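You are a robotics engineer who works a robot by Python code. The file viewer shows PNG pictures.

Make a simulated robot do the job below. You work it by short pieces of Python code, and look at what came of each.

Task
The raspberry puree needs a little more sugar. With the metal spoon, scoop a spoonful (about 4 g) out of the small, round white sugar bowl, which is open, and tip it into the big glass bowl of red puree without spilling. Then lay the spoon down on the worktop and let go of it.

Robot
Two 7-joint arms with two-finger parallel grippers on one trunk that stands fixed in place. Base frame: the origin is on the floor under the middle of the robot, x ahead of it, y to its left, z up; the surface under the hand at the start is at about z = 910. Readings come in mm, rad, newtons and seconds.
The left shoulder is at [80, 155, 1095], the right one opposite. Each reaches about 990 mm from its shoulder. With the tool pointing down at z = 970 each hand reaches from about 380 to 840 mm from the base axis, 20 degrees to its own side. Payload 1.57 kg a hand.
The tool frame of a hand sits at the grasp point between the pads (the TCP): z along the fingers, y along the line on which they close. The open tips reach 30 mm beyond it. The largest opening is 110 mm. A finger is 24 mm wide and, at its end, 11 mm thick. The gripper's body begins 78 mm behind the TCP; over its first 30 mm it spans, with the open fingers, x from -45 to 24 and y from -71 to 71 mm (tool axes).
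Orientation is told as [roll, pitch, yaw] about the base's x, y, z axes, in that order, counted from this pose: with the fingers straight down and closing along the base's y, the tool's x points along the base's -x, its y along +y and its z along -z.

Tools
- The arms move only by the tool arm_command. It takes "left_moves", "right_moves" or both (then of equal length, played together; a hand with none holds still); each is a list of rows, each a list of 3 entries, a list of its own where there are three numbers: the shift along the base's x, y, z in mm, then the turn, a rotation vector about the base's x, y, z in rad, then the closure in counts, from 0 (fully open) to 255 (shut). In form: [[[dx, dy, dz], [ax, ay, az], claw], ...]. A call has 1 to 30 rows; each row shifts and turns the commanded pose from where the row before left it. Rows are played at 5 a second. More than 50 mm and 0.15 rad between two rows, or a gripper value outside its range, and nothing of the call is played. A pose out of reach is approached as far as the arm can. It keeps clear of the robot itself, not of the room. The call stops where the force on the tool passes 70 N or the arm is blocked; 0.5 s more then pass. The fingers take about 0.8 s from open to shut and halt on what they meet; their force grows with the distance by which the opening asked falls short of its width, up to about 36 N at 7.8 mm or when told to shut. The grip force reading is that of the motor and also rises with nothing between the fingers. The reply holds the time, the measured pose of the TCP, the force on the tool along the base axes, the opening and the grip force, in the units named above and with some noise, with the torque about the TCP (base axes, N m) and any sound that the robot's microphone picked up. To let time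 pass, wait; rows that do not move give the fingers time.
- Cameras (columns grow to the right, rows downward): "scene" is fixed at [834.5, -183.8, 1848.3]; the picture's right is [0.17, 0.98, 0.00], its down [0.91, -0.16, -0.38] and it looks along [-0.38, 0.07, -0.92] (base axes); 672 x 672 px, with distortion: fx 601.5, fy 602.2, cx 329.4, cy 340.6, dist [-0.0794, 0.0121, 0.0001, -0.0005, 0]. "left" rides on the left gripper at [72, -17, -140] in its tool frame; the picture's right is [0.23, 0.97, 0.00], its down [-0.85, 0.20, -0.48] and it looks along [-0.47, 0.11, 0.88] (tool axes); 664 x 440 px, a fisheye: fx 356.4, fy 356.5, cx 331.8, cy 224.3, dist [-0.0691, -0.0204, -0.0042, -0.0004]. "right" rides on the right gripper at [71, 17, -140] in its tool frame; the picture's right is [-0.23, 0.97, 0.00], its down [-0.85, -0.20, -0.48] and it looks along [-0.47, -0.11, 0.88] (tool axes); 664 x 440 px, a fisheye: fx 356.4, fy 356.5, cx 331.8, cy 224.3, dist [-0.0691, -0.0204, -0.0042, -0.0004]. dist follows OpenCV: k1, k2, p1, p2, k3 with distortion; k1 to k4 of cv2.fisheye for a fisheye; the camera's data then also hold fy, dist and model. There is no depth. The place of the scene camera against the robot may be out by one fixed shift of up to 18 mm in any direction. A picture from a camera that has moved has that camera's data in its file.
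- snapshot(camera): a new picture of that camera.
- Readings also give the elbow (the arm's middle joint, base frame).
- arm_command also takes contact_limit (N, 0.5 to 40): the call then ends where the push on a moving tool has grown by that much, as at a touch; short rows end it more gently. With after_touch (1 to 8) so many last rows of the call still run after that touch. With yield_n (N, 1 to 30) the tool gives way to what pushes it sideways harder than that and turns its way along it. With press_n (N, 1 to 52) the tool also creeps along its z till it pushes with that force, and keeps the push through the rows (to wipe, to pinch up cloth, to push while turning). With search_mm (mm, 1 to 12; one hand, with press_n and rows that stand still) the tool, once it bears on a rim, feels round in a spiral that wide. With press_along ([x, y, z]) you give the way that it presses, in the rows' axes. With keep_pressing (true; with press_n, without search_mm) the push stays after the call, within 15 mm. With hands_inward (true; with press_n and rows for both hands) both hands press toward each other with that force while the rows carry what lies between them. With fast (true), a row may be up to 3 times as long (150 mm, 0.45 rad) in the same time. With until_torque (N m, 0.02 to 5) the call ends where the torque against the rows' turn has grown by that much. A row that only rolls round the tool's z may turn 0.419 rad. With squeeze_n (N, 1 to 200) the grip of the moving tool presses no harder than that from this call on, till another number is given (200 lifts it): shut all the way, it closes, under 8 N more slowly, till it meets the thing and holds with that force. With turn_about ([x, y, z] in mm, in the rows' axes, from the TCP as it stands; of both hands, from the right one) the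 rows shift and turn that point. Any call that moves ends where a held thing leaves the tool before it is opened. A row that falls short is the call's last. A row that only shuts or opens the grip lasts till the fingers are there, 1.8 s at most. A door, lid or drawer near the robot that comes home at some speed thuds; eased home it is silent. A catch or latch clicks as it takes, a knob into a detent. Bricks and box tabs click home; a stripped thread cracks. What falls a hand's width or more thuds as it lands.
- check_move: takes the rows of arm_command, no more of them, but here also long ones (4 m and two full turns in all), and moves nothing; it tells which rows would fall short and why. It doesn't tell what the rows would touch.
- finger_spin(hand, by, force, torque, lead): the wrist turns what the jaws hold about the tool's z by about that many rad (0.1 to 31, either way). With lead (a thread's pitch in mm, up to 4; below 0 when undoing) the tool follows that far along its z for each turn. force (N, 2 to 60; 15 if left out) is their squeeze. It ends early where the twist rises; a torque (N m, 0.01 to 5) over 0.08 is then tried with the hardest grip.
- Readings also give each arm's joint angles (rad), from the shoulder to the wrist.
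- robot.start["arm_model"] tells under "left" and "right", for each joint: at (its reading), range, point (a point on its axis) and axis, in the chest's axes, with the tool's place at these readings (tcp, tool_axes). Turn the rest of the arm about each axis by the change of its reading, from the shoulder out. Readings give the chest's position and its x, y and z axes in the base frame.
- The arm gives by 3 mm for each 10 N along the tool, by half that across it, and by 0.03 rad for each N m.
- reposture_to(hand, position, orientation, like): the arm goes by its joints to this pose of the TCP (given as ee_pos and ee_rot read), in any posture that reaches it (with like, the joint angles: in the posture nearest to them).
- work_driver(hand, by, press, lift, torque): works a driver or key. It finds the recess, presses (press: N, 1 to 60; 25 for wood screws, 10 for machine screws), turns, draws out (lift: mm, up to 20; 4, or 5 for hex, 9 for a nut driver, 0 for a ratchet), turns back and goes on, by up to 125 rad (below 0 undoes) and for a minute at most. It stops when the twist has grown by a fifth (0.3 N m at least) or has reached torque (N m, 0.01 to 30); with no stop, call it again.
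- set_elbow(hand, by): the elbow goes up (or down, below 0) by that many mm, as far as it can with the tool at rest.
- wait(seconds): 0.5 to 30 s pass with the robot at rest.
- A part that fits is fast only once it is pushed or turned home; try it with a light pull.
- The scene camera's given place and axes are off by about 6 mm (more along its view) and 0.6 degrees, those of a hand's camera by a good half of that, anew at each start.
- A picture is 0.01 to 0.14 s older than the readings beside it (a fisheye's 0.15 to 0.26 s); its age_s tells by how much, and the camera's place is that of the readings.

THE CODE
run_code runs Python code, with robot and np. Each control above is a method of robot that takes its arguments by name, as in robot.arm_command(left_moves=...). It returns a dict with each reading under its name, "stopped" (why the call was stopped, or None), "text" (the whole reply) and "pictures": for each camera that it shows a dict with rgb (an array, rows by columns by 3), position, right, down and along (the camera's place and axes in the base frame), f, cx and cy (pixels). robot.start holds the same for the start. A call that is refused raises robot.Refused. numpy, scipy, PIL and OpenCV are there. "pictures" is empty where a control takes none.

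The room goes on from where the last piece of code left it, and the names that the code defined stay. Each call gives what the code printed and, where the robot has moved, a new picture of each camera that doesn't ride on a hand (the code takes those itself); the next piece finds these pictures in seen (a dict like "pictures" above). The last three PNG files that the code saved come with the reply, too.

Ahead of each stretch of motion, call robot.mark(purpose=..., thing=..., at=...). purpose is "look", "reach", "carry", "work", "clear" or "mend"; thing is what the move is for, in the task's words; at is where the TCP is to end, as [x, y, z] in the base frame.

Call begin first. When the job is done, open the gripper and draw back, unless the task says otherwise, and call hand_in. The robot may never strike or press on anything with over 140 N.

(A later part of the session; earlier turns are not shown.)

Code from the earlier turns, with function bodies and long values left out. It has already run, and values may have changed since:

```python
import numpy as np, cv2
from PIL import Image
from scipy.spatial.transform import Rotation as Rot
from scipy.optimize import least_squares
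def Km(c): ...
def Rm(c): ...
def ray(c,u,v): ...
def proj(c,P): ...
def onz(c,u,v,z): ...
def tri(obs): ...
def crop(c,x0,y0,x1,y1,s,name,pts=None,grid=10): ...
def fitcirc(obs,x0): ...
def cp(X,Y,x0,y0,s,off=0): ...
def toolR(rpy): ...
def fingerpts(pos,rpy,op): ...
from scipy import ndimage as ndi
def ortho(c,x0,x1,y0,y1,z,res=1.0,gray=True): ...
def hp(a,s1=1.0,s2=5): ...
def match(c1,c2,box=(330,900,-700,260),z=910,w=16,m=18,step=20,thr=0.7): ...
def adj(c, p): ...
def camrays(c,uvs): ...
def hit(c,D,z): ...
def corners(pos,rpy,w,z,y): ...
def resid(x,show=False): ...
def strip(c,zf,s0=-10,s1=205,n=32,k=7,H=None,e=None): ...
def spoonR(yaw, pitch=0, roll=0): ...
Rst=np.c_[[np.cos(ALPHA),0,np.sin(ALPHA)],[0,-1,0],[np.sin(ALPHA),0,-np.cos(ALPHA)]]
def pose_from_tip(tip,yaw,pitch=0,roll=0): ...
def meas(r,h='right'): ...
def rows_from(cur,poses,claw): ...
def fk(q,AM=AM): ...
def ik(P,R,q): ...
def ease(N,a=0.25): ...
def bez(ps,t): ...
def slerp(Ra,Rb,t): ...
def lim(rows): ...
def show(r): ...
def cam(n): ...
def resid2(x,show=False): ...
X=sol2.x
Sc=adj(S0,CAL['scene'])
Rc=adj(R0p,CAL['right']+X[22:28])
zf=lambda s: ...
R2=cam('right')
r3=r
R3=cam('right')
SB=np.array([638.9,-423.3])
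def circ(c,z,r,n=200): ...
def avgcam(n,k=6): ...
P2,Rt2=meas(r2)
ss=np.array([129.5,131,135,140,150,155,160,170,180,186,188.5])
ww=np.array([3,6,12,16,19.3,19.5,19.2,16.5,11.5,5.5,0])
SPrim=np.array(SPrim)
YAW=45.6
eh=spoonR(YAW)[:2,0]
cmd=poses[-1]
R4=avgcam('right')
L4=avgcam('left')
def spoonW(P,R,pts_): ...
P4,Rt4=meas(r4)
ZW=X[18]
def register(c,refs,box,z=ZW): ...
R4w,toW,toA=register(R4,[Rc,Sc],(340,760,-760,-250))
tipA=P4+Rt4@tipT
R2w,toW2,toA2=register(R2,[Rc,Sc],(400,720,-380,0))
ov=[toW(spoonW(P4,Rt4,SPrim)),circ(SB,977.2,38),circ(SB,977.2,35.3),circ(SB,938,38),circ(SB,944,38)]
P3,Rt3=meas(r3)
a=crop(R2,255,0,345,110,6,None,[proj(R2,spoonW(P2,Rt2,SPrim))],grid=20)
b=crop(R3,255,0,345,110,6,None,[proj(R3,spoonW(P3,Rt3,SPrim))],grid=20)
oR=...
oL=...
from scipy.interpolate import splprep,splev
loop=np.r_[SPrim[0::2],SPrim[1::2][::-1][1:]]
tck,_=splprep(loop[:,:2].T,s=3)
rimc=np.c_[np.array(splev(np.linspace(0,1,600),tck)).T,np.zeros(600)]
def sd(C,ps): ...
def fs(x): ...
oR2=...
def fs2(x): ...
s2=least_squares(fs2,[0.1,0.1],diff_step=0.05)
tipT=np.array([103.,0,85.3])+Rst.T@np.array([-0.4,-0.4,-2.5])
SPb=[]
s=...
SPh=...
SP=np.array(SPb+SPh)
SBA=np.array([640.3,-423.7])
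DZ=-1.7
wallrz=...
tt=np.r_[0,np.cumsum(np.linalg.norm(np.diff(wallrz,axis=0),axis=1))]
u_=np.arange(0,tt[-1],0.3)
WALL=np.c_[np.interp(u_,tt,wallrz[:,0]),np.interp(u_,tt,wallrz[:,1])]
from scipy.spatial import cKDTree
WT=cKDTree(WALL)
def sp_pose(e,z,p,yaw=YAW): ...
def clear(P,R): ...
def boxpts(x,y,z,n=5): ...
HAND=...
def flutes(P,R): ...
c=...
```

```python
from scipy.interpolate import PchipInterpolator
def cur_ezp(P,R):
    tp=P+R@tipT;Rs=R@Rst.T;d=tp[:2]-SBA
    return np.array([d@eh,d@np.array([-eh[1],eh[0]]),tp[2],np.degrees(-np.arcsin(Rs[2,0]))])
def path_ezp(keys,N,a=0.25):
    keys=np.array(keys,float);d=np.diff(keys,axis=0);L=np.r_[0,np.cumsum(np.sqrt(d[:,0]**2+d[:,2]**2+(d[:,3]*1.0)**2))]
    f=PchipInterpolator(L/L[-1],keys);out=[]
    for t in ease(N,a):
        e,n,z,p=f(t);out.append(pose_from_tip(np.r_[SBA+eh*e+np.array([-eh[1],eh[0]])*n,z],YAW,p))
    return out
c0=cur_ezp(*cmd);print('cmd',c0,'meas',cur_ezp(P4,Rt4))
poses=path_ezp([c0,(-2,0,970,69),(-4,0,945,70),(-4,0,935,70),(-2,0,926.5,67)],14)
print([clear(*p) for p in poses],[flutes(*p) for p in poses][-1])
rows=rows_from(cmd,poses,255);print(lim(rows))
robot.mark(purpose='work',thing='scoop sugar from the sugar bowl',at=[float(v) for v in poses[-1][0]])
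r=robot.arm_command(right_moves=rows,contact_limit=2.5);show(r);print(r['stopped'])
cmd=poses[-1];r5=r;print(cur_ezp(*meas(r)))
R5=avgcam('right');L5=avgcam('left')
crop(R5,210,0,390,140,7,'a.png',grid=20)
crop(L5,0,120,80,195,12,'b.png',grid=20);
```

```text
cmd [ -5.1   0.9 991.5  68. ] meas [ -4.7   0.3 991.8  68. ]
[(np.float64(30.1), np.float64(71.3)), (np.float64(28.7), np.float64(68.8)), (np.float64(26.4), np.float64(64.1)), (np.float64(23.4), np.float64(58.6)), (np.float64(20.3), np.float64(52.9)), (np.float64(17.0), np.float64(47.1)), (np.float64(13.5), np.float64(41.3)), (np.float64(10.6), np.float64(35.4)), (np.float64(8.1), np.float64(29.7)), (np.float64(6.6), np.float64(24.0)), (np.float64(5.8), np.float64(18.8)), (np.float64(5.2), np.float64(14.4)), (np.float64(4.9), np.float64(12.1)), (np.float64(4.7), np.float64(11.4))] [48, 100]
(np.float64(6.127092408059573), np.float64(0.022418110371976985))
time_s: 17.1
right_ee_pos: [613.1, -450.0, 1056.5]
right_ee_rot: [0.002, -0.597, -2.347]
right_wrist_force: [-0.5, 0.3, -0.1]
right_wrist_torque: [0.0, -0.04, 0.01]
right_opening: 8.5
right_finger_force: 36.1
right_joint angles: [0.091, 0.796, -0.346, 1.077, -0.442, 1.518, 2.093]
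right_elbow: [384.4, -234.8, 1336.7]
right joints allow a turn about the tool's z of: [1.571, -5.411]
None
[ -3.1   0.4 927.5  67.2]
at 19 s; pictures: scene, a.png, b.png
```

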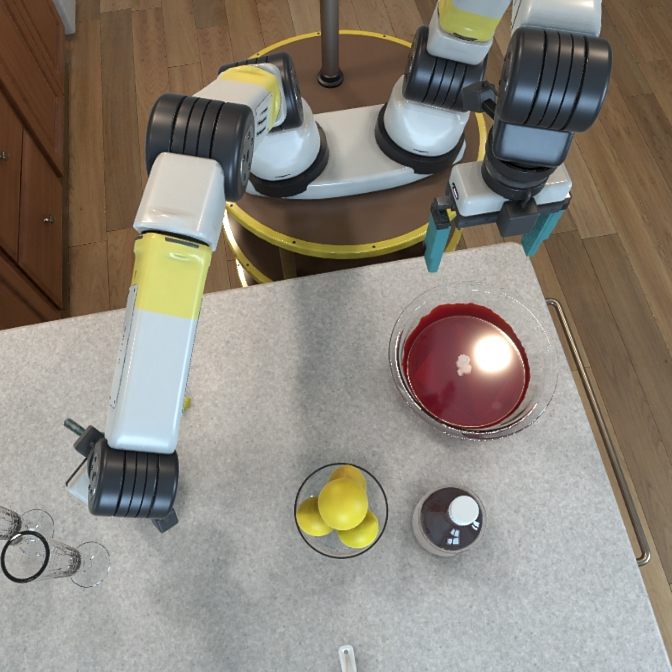

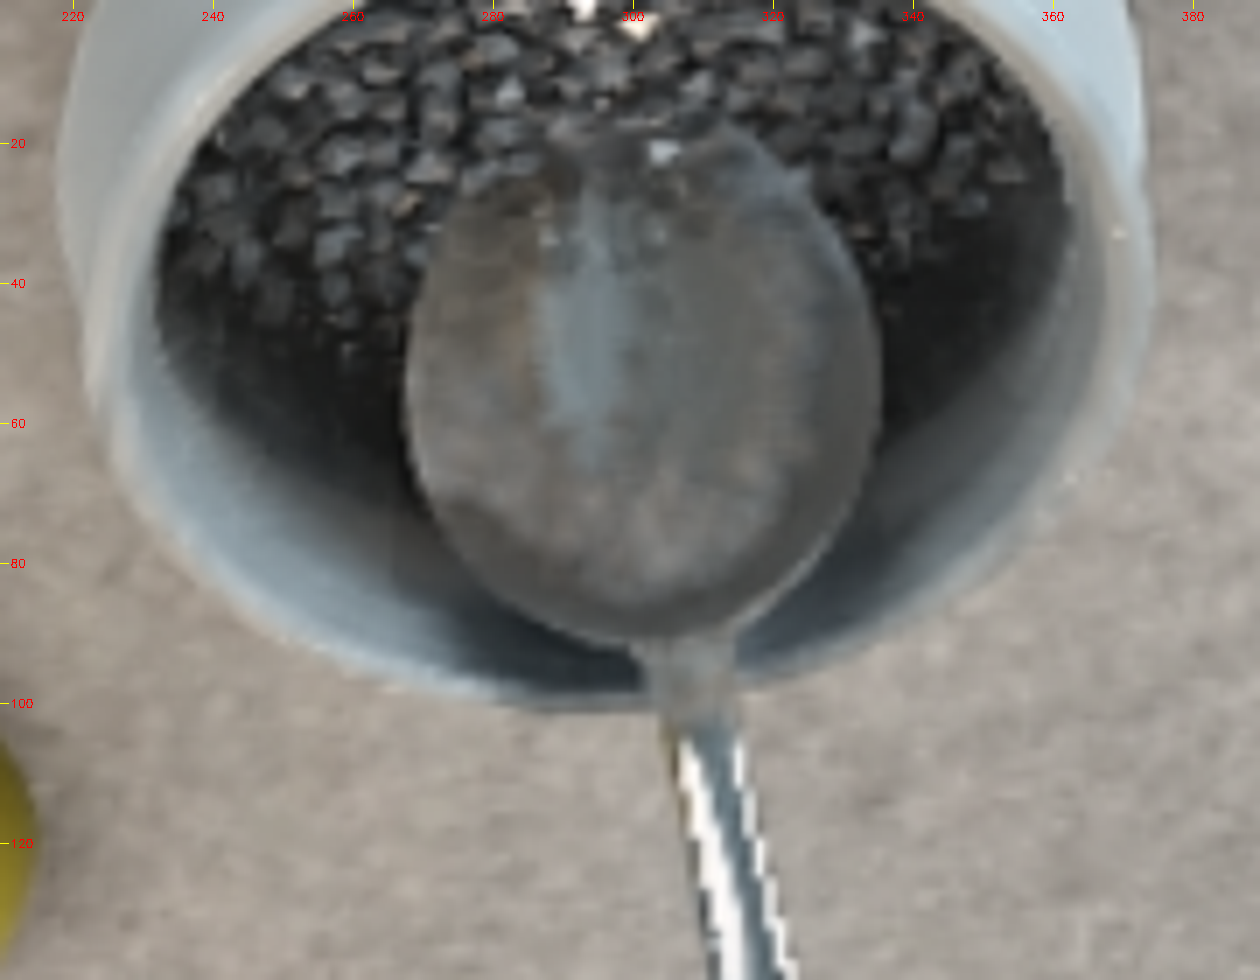

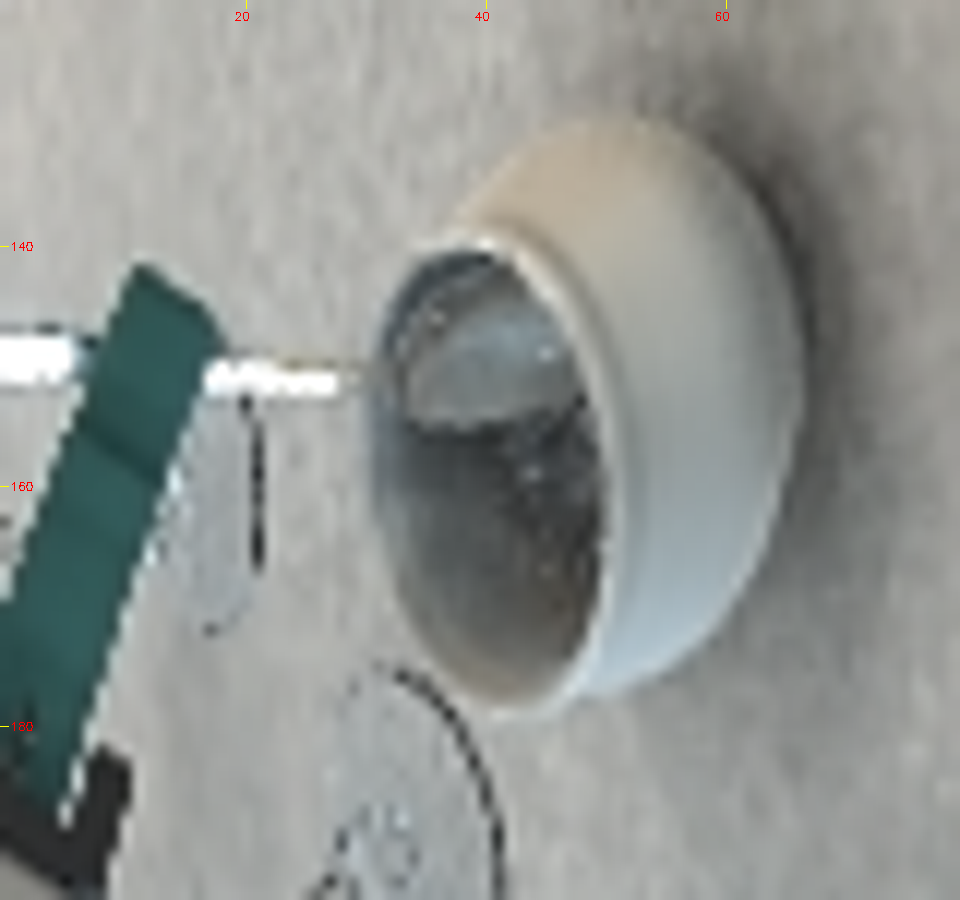

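```python
R5w,toW5,toA5=register(R5,[Rc,Sc],(340,760,-760,-250))
P5,Rt5=meas(r5)
print('bowl in readings frame',toA5(np.r_[SB,977.2]),'tip world',toW5(P5+Rt5@tipT))
inner=[]
for s in np.arange(129.5,188.5,.25):
    w=np.interp(s,ss,ww);dep=10*(w/19.5)**1.3
    for f in np.linspace(-1,1,41): inner.append([s-188.5,f*w,-dep*(1-f*f)**0.7])
inner=np.array(inner);W=toW5(spoonW(P5,Rt5,inner))
ov=[toW5(spoonW(P5,Rt5,SPrim)),circ(SB,977.2,38),circ(SB,970,33.5),W[abs(W[:,2]-936)<.1],W[abs(W[:,2]-941)<.1],circ(SB,940,36)]
c=dict(R5);c['rgb']=(255*(R5['rgb']/255.)**0.55).astype(np.uint8)
crop(c,210,0,390,140,7,'a.png',[proj(R5w,o) for o in ov],grid=20)
for z in np.arange(926,952,2.):
    A=ortho(R4w,SB[0]-40,SB[0]+44,SB[1]-40,SB[1]+40,z,.4);B=ortho(R5w,SB[0]-40,SB[0]+44,SB[1]-40,SB[1]+40,z,.4);C=ortho(Sc,SB[0]-40,SB[0]+44,SB[1]-40,SB[1]+40,z,.4)
    Xg,Yg=np.meshgrid(np.arange(-40,44,.4),np.arange(-40,40,.4),indexing='ij');m=(np.hypot(Xg,Yg)<32)&(ndi.minimum_filter(A,7)>0)&(ndi.minimum_filter(B,7)>0)&(abs(Xg-Yg)/1.414>20)
    m2=(np.hypot(Xg,Yg)<32)&(ndi.minimum_filter(A,7)>0)
    print(z,m.sum(),round(np.corrcoef(hp(A,1,6)[m],hp(B,1,6)[m])[0,1],2),round(np.corrcoef(hp(A,2,6)[m2],hp(C,1,6)[m2])[0,1],2))
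```

```text
767 res 0.04 shift [-1.4  1.6  1.4] rot(mrad) [-1.1 -1.5  0.7]
bowl in readings frame [ 640.  -424.6  975.8] tip world [ 636.9 -424.3  928.8]
926.0 32 0.28 0.13
928.0 62 -0.25 0.34
930.0 99 -0.41 0.51
932.0 141 -0.33 0.6
934.0 189 -0.2 0.66
936.0 241 -0.1 0.68
938.0 297 -0.07 0.66
940.0 355 -0.11 0.6
942.0 417 -0.18 0.52
944.0 481 -0.21 0.42
946.0 548 -0.19 0.31
948.0 621 -0.18 0.2
950.0 698 -0.15 0.11
at 19 s; pictures: a.png
```

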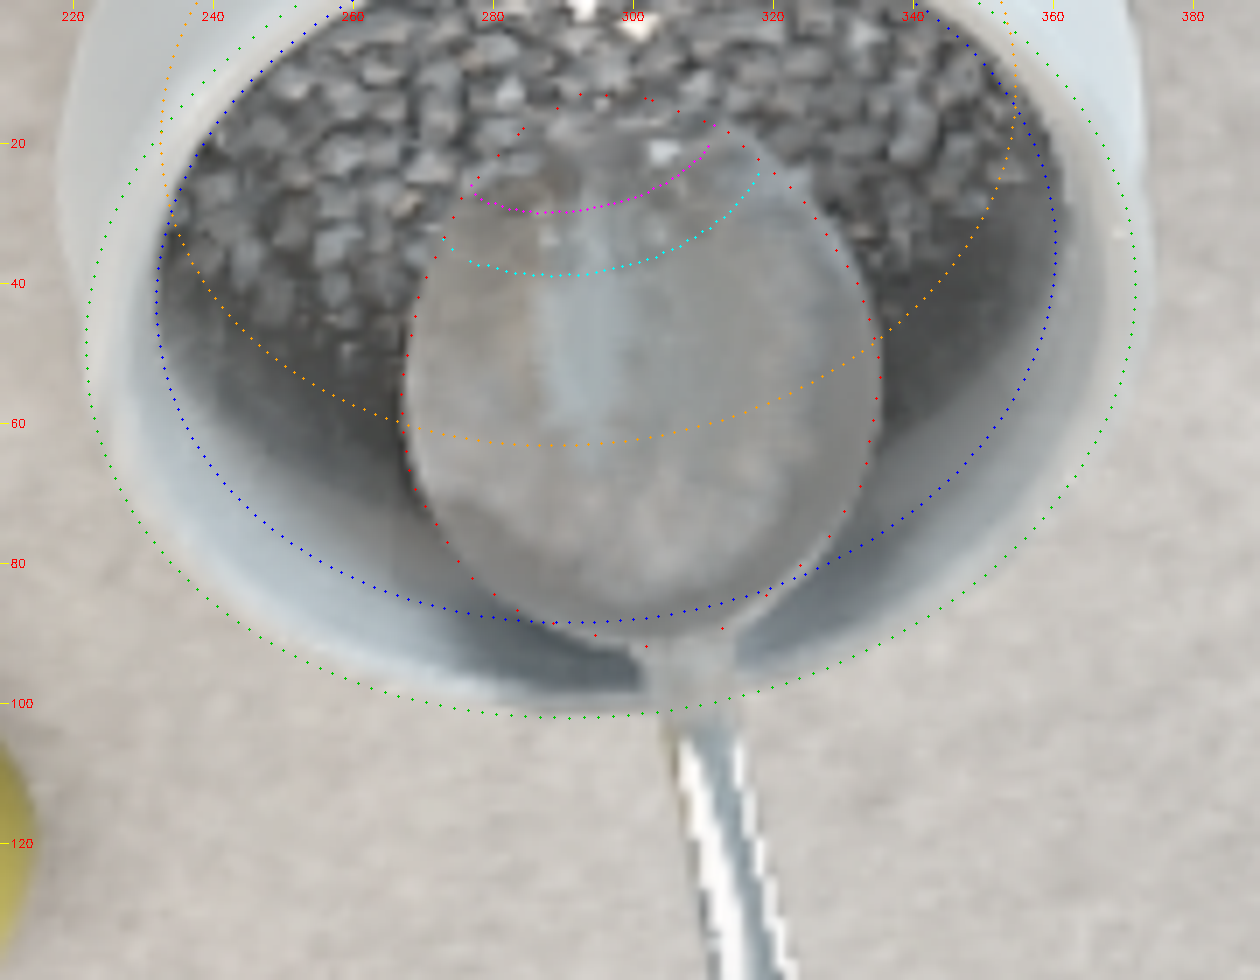

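```python
SBA=np.array([640.1,-424.3])
c0=cur_ezp(*cmd);print(c0)
keys=[c0,(1,0,922,63),(8,0,920,55.5),(15,0,920.7,50),(21.5,0,923.5,45),(27,0,928.5,39.8),(30.8,0,935.5,34),(33,0,946,26.3),(31.5,0,957,18.8),(29,0,967,11.5),(27.5,0,977,4),(26,0,990,0)]
poses=path_ezp(keys,30,0.12)
for p in poses: print(cur_ezp(*p),[float(v) for v in clear(*p)],flutes(*p))
rows=rows_from(cmd,poses,255);print(lim(rows));print(robot.check_move(right_moves=rows)['text'])
```

```text
[ -1.4   0.3 926.5  67. ]
[ -1.2   0.2 925.9  66.6] [5.3, 11.3] [48, 99]
[ -0.6   0.1 924.2  65.4] [5.3, 9.9] [47, 96]
[  0.9   0.  922.1  63.2] [5.3, 8.1] [47, 91]
[  3.4  -0.  920.8  60.1] [4.4, 6.7] [47, 85]
[  6.6   0.  920.1  56.8] [3.6, 5.4] [47, 80]
[  9.9   0.  920.1  53.9] [3.4, 4.4] [47, 75]
[ 13.5   0.  920.5  51.1] [3.7, 3.9] [47, 72]
[ 17.    0.  921.2  48.5] [3.7, 3.5] [47, 70]
[ 20.3  -0.  922.8  46. ] [4.4, 3.5] [47, 67]
[ 23.3  -0.  924.8  43.4] [4.6, 3.6] [49, 65]
[ 26.    0.  927.3  40.9] [4.6, 3.7] [50, 64]
[ 28.2  -0.  930.2  38.3] [5.0, 3.8] [52, 62]
[ 30.   -0.  933.4  35.7] [5.7, 3.9] [55, 60]
[ 31.2  -0.  936.7  33.1] [6.3, 3.9] [58, 60]
[ 32.2   0.  940.2  30.4] [6.8, 3.9] [61, 59]
[ 32.9   0.  943.8  27.9] [7.0, 4.1] [65, 59]
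[ 33.   -0.  947.4  25.3] [6.7, 4.1] [69, 59]
[ 32.6   0.  951.1  22.8] [6.0, 4.2] [73, 59]
[ 31.9   0.  954.8  20.4] [5.4, 4.5] [78, 59]
[ 31.2  -0.  958.3  17.8] [4.8, 4.7] [83, 59]
[ 30.3  -0.  961.9  15.3] [4.8, 4.6] [88, 59]
[ 29.4  -0.  965.4  12.7] [5.0, 4.6] [94, 59]
[ 28.7  -0.  968.9  10. ] [5.2, 4.7] [99, 59]
[ 28.1  -0.  972.3   7.1] [5.8, 4.7] [104, 59]
[ 27.6   0.  975.9   4.6] [5.9, 5.3] [109, 60]
[ 27.1  -0.  979.8   2.8] [6.9, 7.2] [112, 61]
[ 26.7   0.  983.9   1.3] [8.5, 9.6] [115, 61]
[ 26.3  -0.  987.3   0.5] [10.1, 12.0] [116, 62]
[ 26.1   0.  989.3   0.1] [11.3, 13.6] [117, 62]
[ 26.  -0. 990.   0.] [11.7, 14.1] [117, 62]
(np.float64(5.698516613930078), np.float64(0.057218834142067625))
every row is in reach
at 21 s; pictures: scene
```

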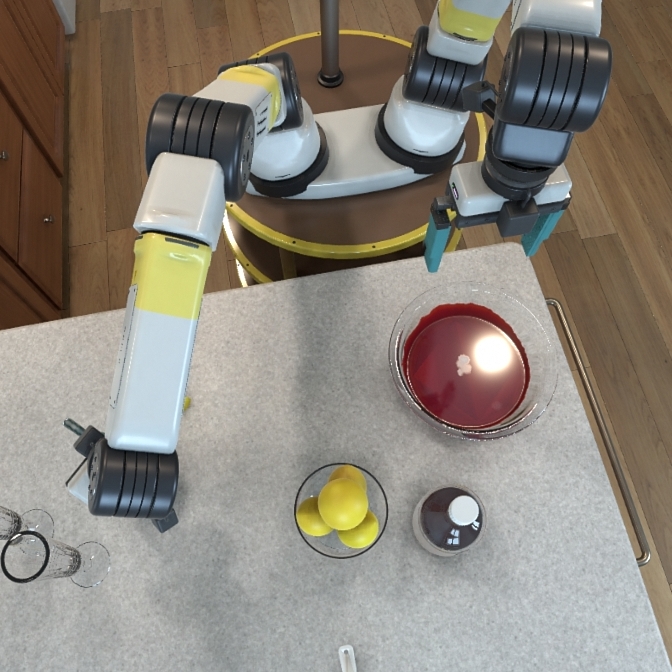

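```python
poses=path_ezp(keys[:9],24,0.12)
rows=rows_from(cmd,poses,255);print(lim(rows))
robot.mark(purpose='work',thing='scoop sugar from the sugar bowl',at=[float(v) for v in poses[-1][0]])
r=robot.arm_command(right_moves=rows,contact_limit=3.0);show(r);print(r['stopped'])
cmd=poses[-1];r6=r;print(cur_ezp(*meas(r)))
R6=avgcam('right',3);L6=avgcam('left',2);S6=avgcam('scene',2)
crop(R6,210,0,390,140,7,'a.png',grid=20)
a=crop(L6,0,120,80,195,10,None,grid=20);b=crop(S6,105,440,185,515,10,None,grid=20)
Image.fromarray(np.hstack([a,b])).save('b.png')
```

```text
(np.float64(5.046801030146445), np.float64(0.04845969599003845))
time_s: 26.2
right_ee_pos: [577.0, -487.2, 1016.8]
right_ee_rot: [0.0, 0.244, -2.345]
right_wrist_force: [-0.9, -0.3, -0.5]
right_wrist_torque: [0.0, 0.01, 0.05]
right_opening: 8.4
right_finger_force: 36.2
right_joint angles: [0.607, 0.534, -0.063, 1.438, 0.175, 1.049, 1.593]
right_elbow: [271.3, -338.2, 1387.2]
right joints allow a turn about the tool's z of: [1.92, -5.411]
None
[ 30.3   0.8 956.7  19. ]
at 27 s; pictures: scene, a.png, b.png
```

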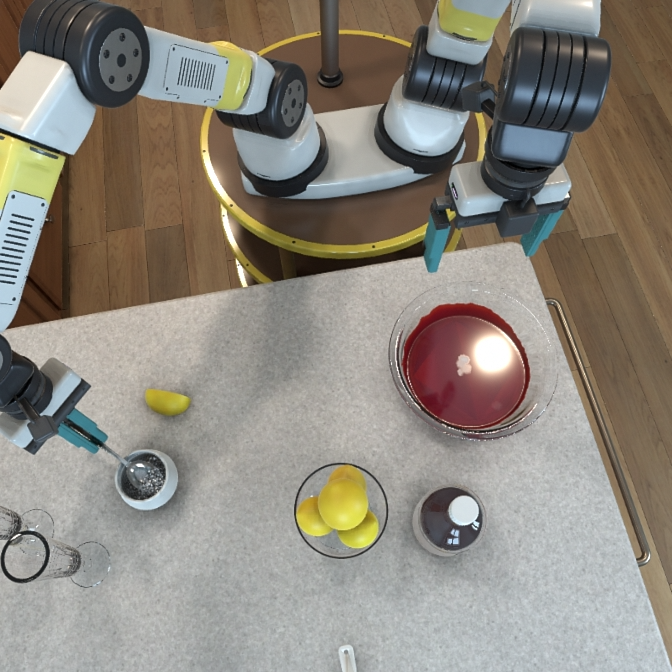

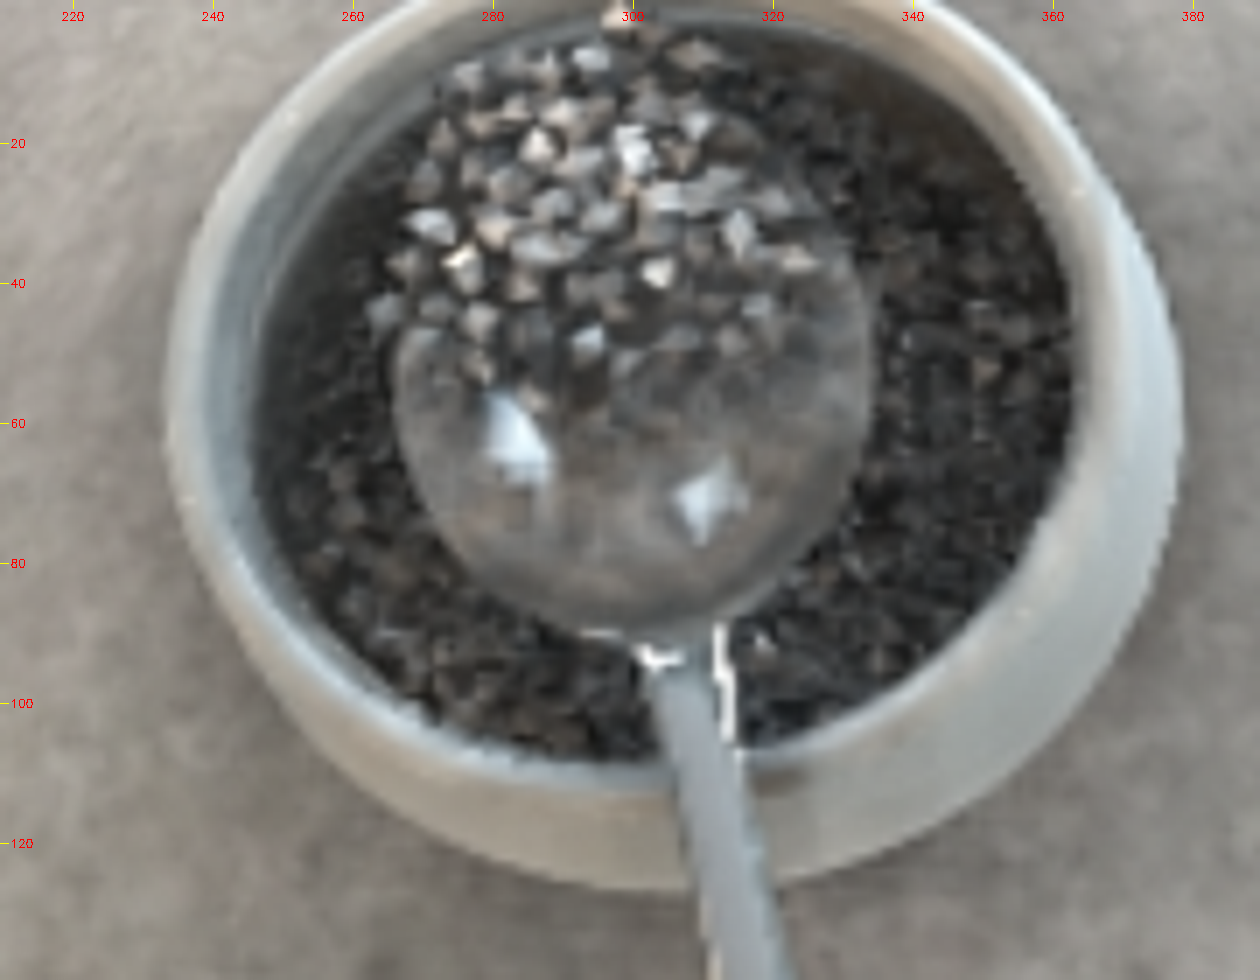

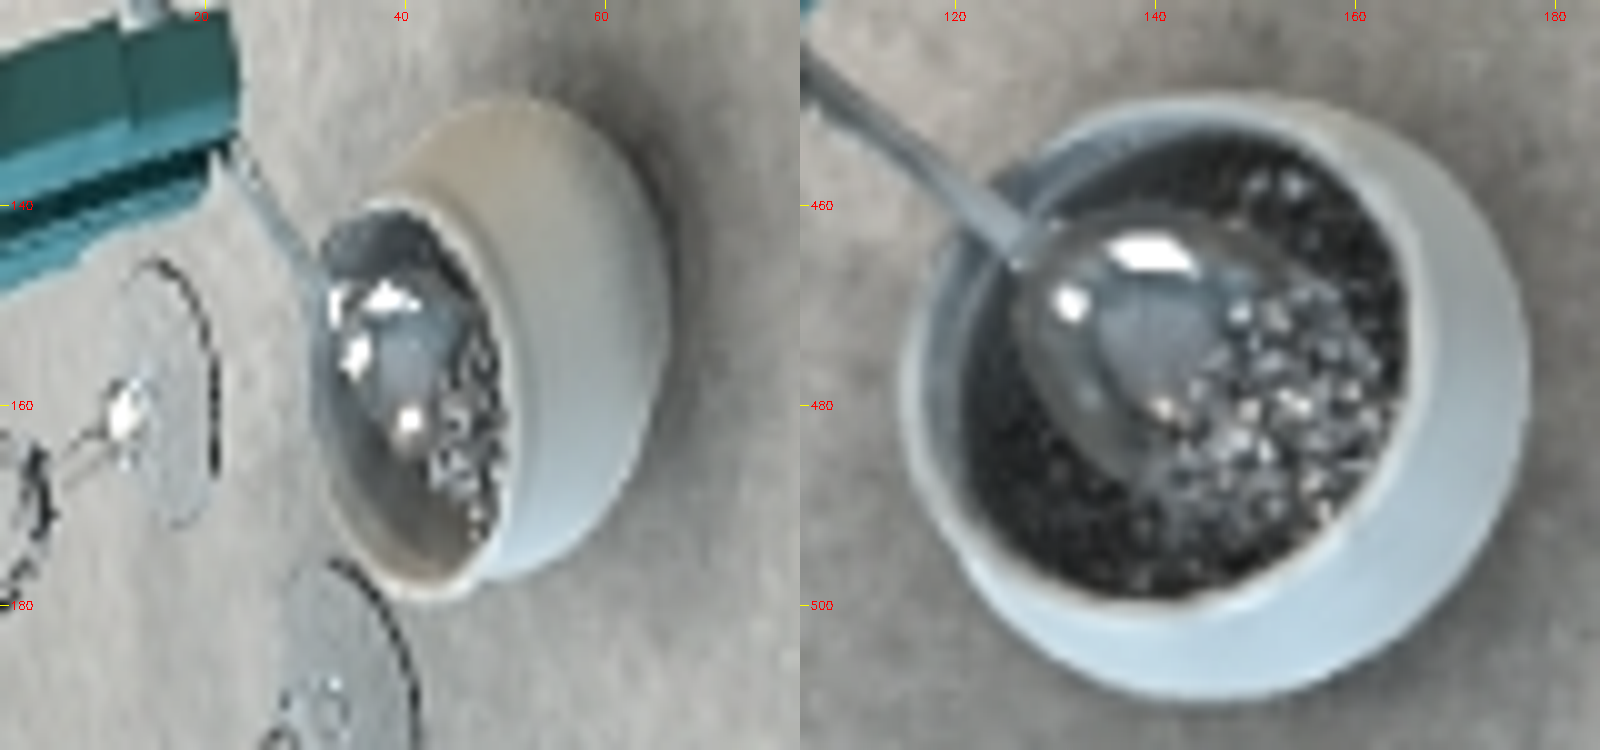

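```python
R6=avgcam('right',12);S6=avgcam('scene',12);L6=avgcam('left',12)
R6w,toW6,toA6=register(R6,[Rc,Sc],(420,800,-700,-200))
P6,Rt6=meas(r6)
def gam(c,g=0.65):
    d=dict(c);d['rgb']=(255*(c['rgb']/255.)**g).astype(np.uint8);return d
def crop2(c,x0,y0,x1,y1,s,pts=None):
    im=cv2.resize(c['rgb'][y0:y1,x0:x1],None,fx=s,fy=s,interpolation=cv2.INTER_LANCZOS4);im=np.ascontiguousarray(im)
    if pts is not None:
        for i,ps in enumerate(pts):
            col=[(255,0,0),(0,200,0),(0,0,255),(255,0,255),(0,255,255),(255,160,0)][i%6]
            for u,v in np.atleast_2d(ps): cv2.circle(im,(int(round((u-x0+.5)*s)),int(round((v-y0+.5)*s))),2,col,-1)
    return im
rimW=toW6(spoonW(P6,Rt6,SPrim))
Image.fromarray(crop2(gam(R6),255,0,345,95,12,[proj(R6w,rimW)])).save('a.png')
Image.fromarray(np.hstack([crop2(gam(S6),122,455,172,505,16,[proj(S6,rimW)]),crop2(gam(L6),22,135,62,185,16,[proj(L6,rimW)])])).save('b.png')
import shutil;print(shutil.which('gcc'),shutil.which('cc'))
try:
    import numba;print('numba')
except Exception as e: print(e)
```

```text
457 res 0.04 shift [-1.8  1.4 -0.7] rot(mrad) [-0.3 -1.2 -0.1]
None None
No module named 'numba'
at 27 s; pictures: a.png, b.png
```

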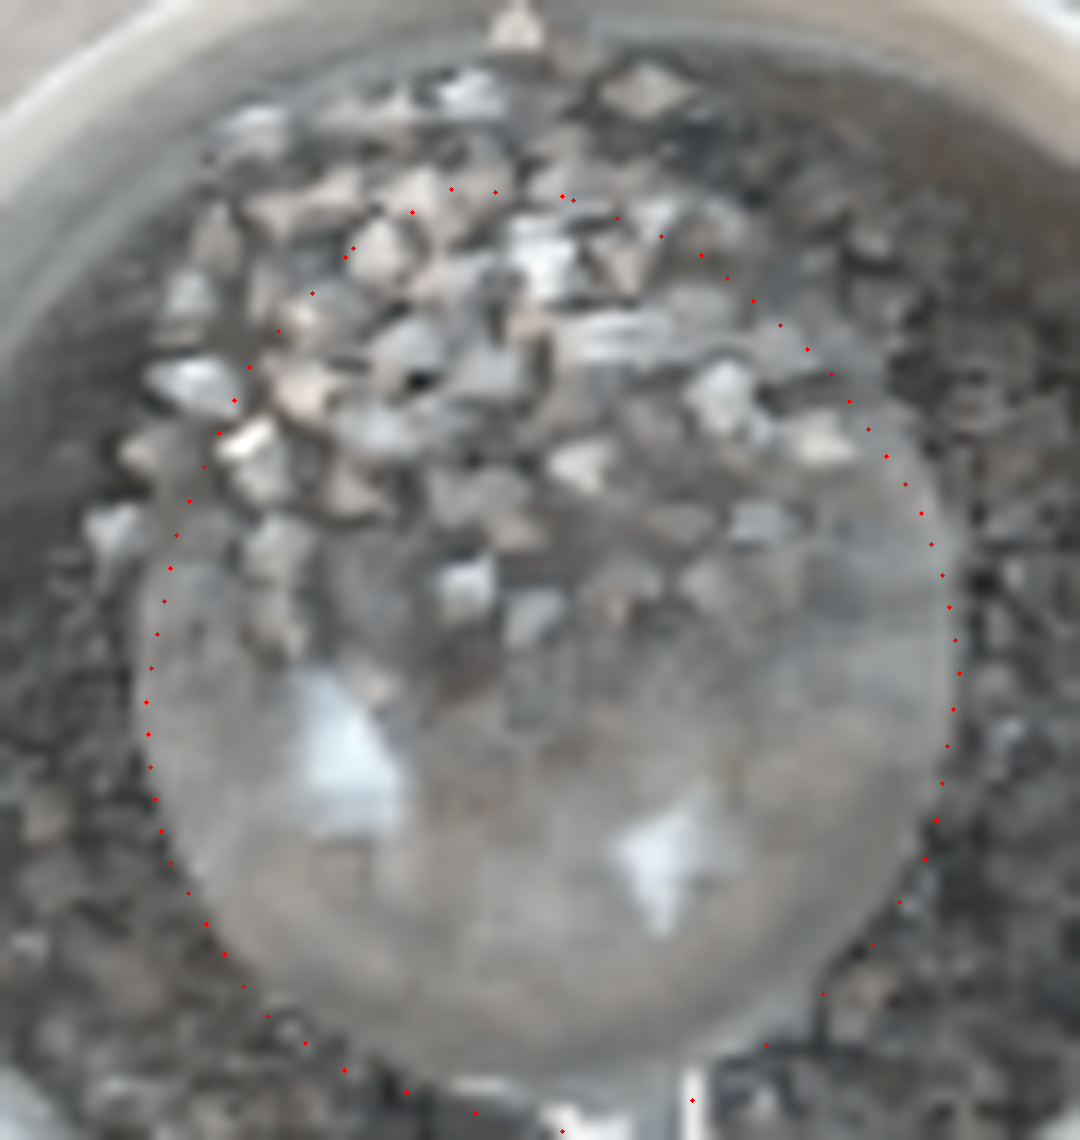

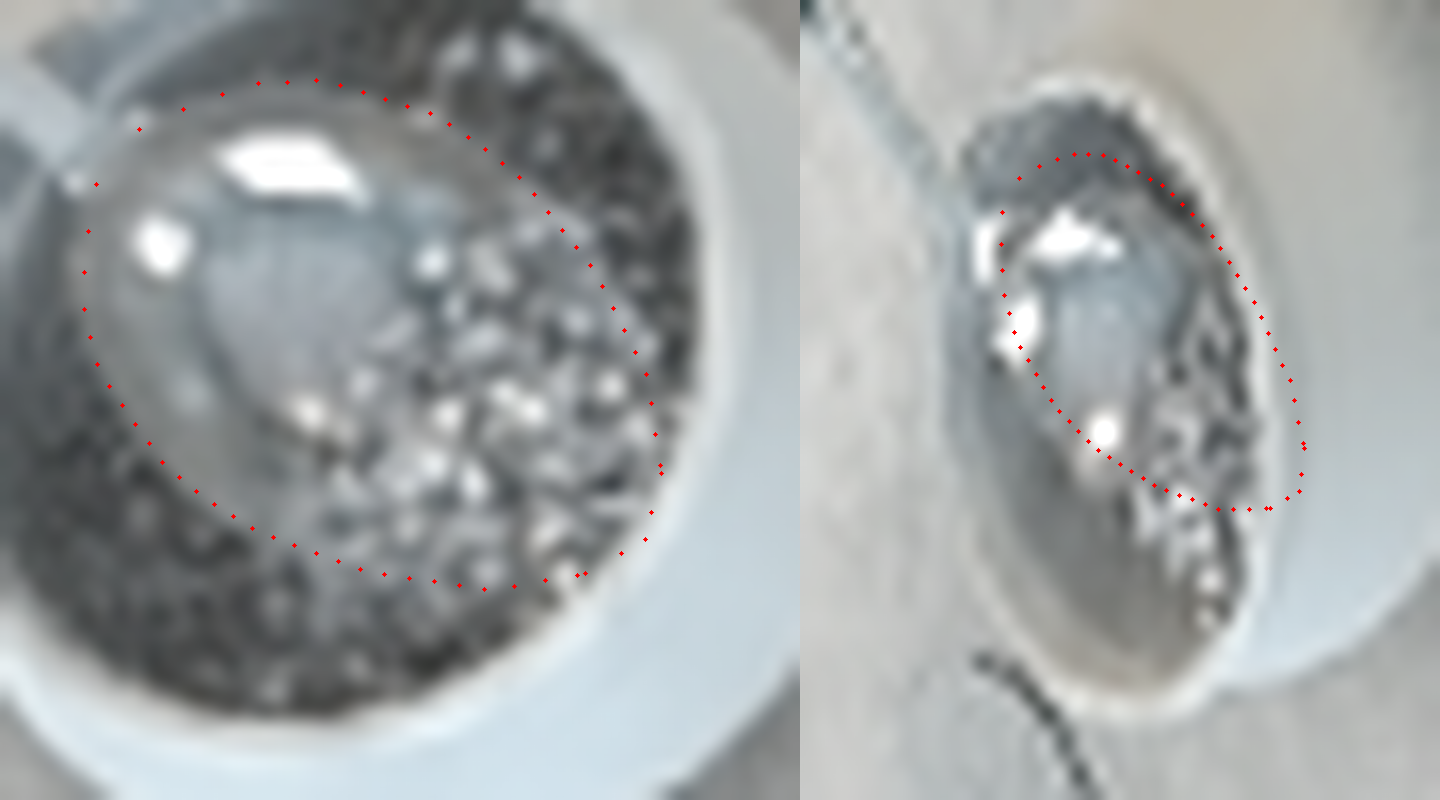

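```python
oR6=[cp(X_,Y_,255,0,12) for X_,Y_ in [(140,620),(135,720),(160,830),(215,930),(300,1015),(400,1068),(780,1040),(850,950),(925,830),(957,700),(955,580),(925,470),(875,360)]]
oS6=[cp(X_,Y_,122,455,16) for X_,Y_ in [(72,260),(85,360),(140,455),(215,520),(200,98),(300,88),(400,108),(480,150),(570,225),(630,310)]]
def fs(x):
    W=toW6(spoonW(P6,Rt6,rimc+x));return np.r_[sd(proj(R6w,W),oR6),sd(proj(S6,W),oS6)*2]
s=least_squares(fs,[0.1,0.1,0.1],diff_step=0.05);print(s.x,s.fun);off6=s.x
def sp_ortho(c,h,tw,P,R,off,res=0.25):
    E,N=np.meshgrid(np.arange(-62,12,res),np.arange(26,-26,-res));Q=np.c_[E.ravel(),N.ravel(),np.full(E.size,h)]+off
    uv=proj(c,tw(spoonW(P,R,Q))).reshape(E.shape+(2,)).astype(np.float32)
    return cv2.remap(c['rgb'],uv[...,0],uv[...,1],cv2.INTER_CUBIC),E,N
hs=np.arange(-12,18,1.);sc=[]
for h in hs:
    A,E,N=sp_ortho(R6w,h,toW6,P6,Rt6,off6);B,_,_=sp_ortho(S6,h,toW6,P6,Rt6,off6)
    a=hp(A.mean(2),3.5,12);b=hp(B.mean(2),1,12);g=lambda x:ndi.gaussian_filter(x,13)
    sc.append(g(a*b)/np.sqrt(g(a*a)*g(b*b)+1e-6))
sc=np.array(sc);Hh=hs[sc.argmax(0)];Cc=sc.max(0)
print('e:',E[0,88:272:16])
for i in range(24,190,16): print(N[i,0],' '.join('%3d(%.1f)'%(Hh[i,j],Cc[i,j]) for j in range(88,272,16)))
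ims=[]
for h in (0,6):
    row=[]
    for c in (R6w,S6,L6):
        A,_,_=sp_ortho(gam(c),h,toW6,P6,Rt6,off6,res=0.14);A=np.ascontiguousarray(A)
        for e_,n_,_ in SPrim: cv2.circle(A,(int((e_+62)/.14),int((26-n_)/.14)),1,(255,0,0),-1)
        row.append(A)
    ims.append(np.hstack(row))
Image.fromarray(np.vstack(ims)).save('a.png')
for o in ([(R6w,297.4,1.6),(S6,155.6,487.6),(L6,47.1,170.8)],[(R6w,297.4,1.6),(S6,156.2,491.4),(L6,47.2,172.9)],[(R6w,308.7,7),(L6,47.2,172.9)]):
    p,e=tri(o);print((Rt6@Rst.T).T@(toA6(p)-(P6+Rt6@tipT))-off6,e,p,np.linalg.norm(p[:2]-SB))
```

```text
[-0.3 -0.5  3.2] [-0.4 -0.7 -0.6 -0.1  0.1  0.2 -1.8 -0.2 -0.1  0.  -0.2 -0.5 -1.8 -0.3
 -0.5 -0.7 -0.6 -0.1  0.4 -0.1 -0.5 -1.6 -2.5]
e: [-40. -36. -32. -28. -24. -20. -16. -12.  -8.  -4.   0.   4.]
20.0  -8(0.4)  -8(0.4)  -7(0.3)   0(0.4)   3(0.6)   3(0.6)   3(0.6)  16(0.7)  16(0.8)  16(0.7)  17(0.4) -11(0.2)
16.0   7(0.2)  -8(0.2)  -7(0.2)   0(0.3)   2(0.5)   2(0.5)   4(0.5)  16(0.5)  16(0.7)  17(0.6)  17(0.4)  -2(0.2)
12.0   7(0.4)   8(0.2)  17(0.4)  17(0.5)   1(0.5)   0(0.4)   7(0.4)   7(0.4)   7(0.5)   7(0.5)  17(0.5)  17(0.3)
8.0   9(0.3)   9(0.1)  17(0.4)  16(0.4)  17(0.4)  -9(0.3)  -4(0.4)  -4(0.4)   7(0.4)   7(0.5)   7(0.5)   6(0.3)
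4.0  17(0.3)  15(0.1)  -6(0.3)   6(0.4)   6(0.5)   6(0.3)  -4(0.3)  -5(0.3)   8(0.4)   8(0.4)   7(0.4)  -4(0.3)
0.0  -8(0.2)  17(0.1)  -5(0.2)   7(0.4)   6(0.6)   6(0.5)   6(0.3)   9(0.4)   9(0.2)  -3(0.2)   4(0.4)   4(0.4)
-4.0  -8(0.5)  -4(0.2)  -4(0.3)  -4(0.3)   6(0.6)   6(0.7)   7(0.5)   9(0.4)  -2(0.3)   4(0.2)   4(0.3)   9(0.4)
-8.0  -5(0.4)  -3(0.4)  -3(0.3)  -1(0.2)   6(0.5)   6(0.6)   6(0.4)  10(0.2)   2(0.2)   3(0.4)   9(0.4)   8(0.4)
-12.0  -4(0.6)  -3(0.5)  -4(0.4)   2(0.4)   2(0.5)   4(0.3)  12(0.2)   3(0.2)   3(0.5)   2(0.5)   8(0.6)   8(0.5)
-16.0  -3(0.6)  -3(0.7)   1(0.6)   1(0.7)   1(0.6)   2(0.5)  -9(0.3)  -9(0.3)   8(0.5)   8(0.6)   8(0.6)   7(0.4)
-20.0  -1(0.7)  -1(0.7)   0(0.7)   1(0.7)   1(0.6)   1(0.5)   9(0.3)   8(0.6)   8(0.7)   8(0.7)   8(0.6)   7(0.3)
[-5.4 -4.2 14. ] [1.9, 2.4, 1.6] [ 662.8 -403.9  974.1] 30.736313151307275
[-2.8 -6.5 13.7] [1.1, 1.0, 1.4] [ 666.  -403.9  972.9] 33.35837381595634
[ -2.9 -11.9   7.4] [1.8, 1.8] [ 668.4 -409.2  967. ] 32.69636939504419
at 27 s; pictures: a.png
```

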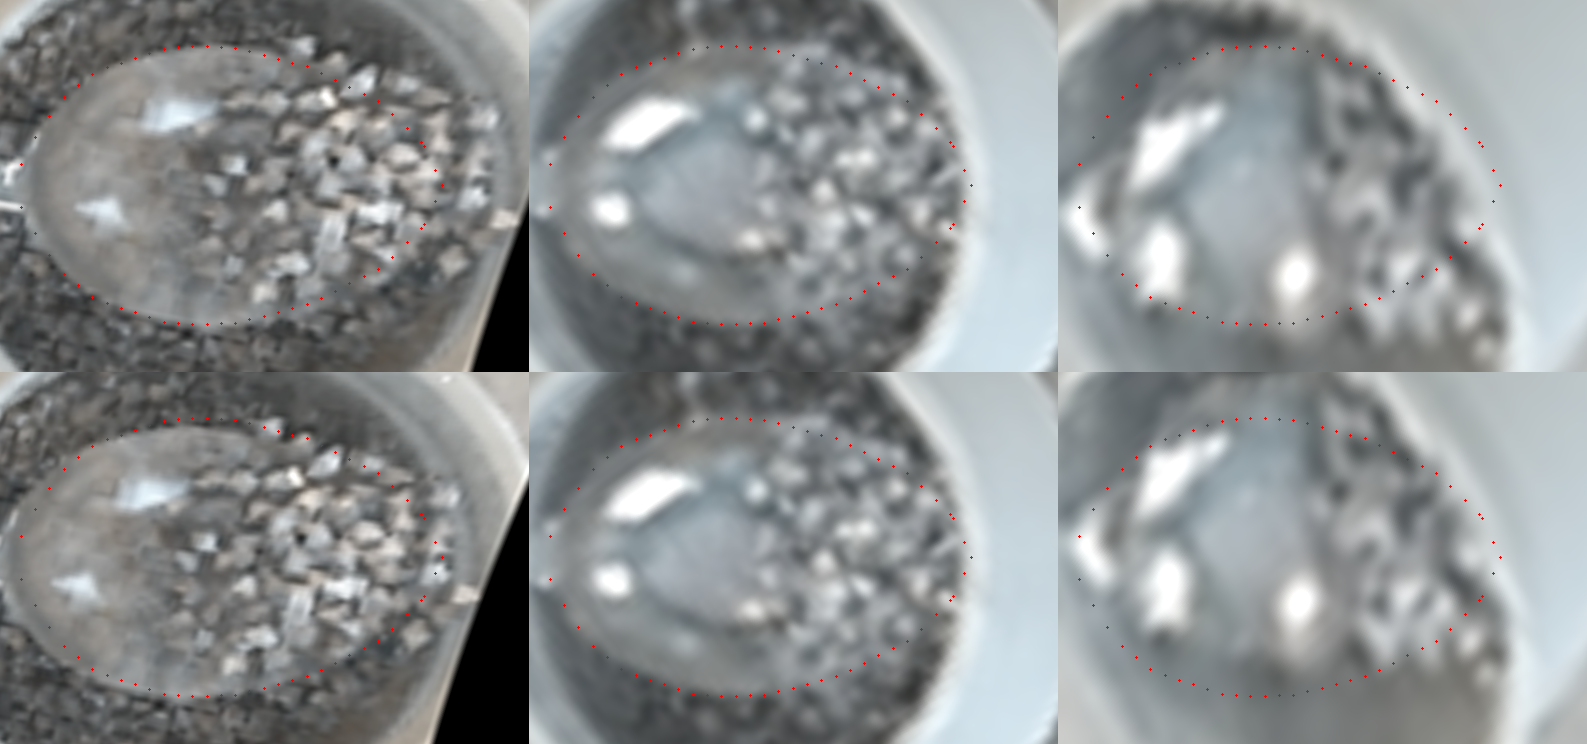

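```python
c0=cur_ezp(*cmd)
poses=path_ezp([c0,(29.5,0,966,11.5),(27.5,0,976,4),(26,0,985,-3),(25,0,991,-8)],14,0.25)
print([[float(v) for v in clear(*p)] for p in poses],flutes(*poses[-1]))
rows=rows_from(cmd,poses,255);print(lim(rows))
robot.mark(purpose='work',thing='scoop sugar from the sugar bowl',at=[float(v) for v in poses[-1][0]])
r=robot.arm_command(right_moves=rows,contact_limit=3.0);show(r);print(r['stopped'])
cmd=poses[-1];r7=r;print(cur_ezp(*meas(r)))
R7=avgcam('right',8);L7=avgcam('left',8);S7=avgcam('scene',8)
crop(R7,210,0,390,140,7,'a.png',grid=20)
a=crop(L7,0,120,80,195,10,None,grid=20);b=crop(S7,105,440,185,515,10,None,grid=20)
Image.fromarray(np.hstack([a,b])).save('b.png')
```

```text
[[5.0, 4.6], [4.8, 4.5], [4.7, 4.1], [4.7, 4.0], [4.7, 3.9], [5.6, 4.2], [5.5, 4.5], [5.4, 4.9], [5.5, 5.4], [5.8, 5.9], [6.0, 6.2], [6.2, 6.5], [6.4, 6.6], [6.4, 6.7]] [117, 66]
(np.float64(3.6042369790881925), np.float64(0.043549633912423565))
time_s: 30.1
right_ee_pos: [562.3, -501.1, 991.8]
right_ee_rot: [-0.001, 0.711, -2.345]
right_wrist_force: [0.5, -0.8, -1.1]
right_wrist_torque: [-0.04, 0.03, -0.01]
right_opening: 8.4
right_finger_force: 36.2
right_joint angles: [0.997, 0.616, 0.185, 1.501, 0.581, 1.056, 1.154]
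right_elbow: [226.5, -416.4, 1354.4]
right joints allow a turn about the tool's z of: [2.094, -5.236]
None
[ 24.3   1.6 991.9  -7.7]
at 30 s; pictures: scene, a.png, b.png
```

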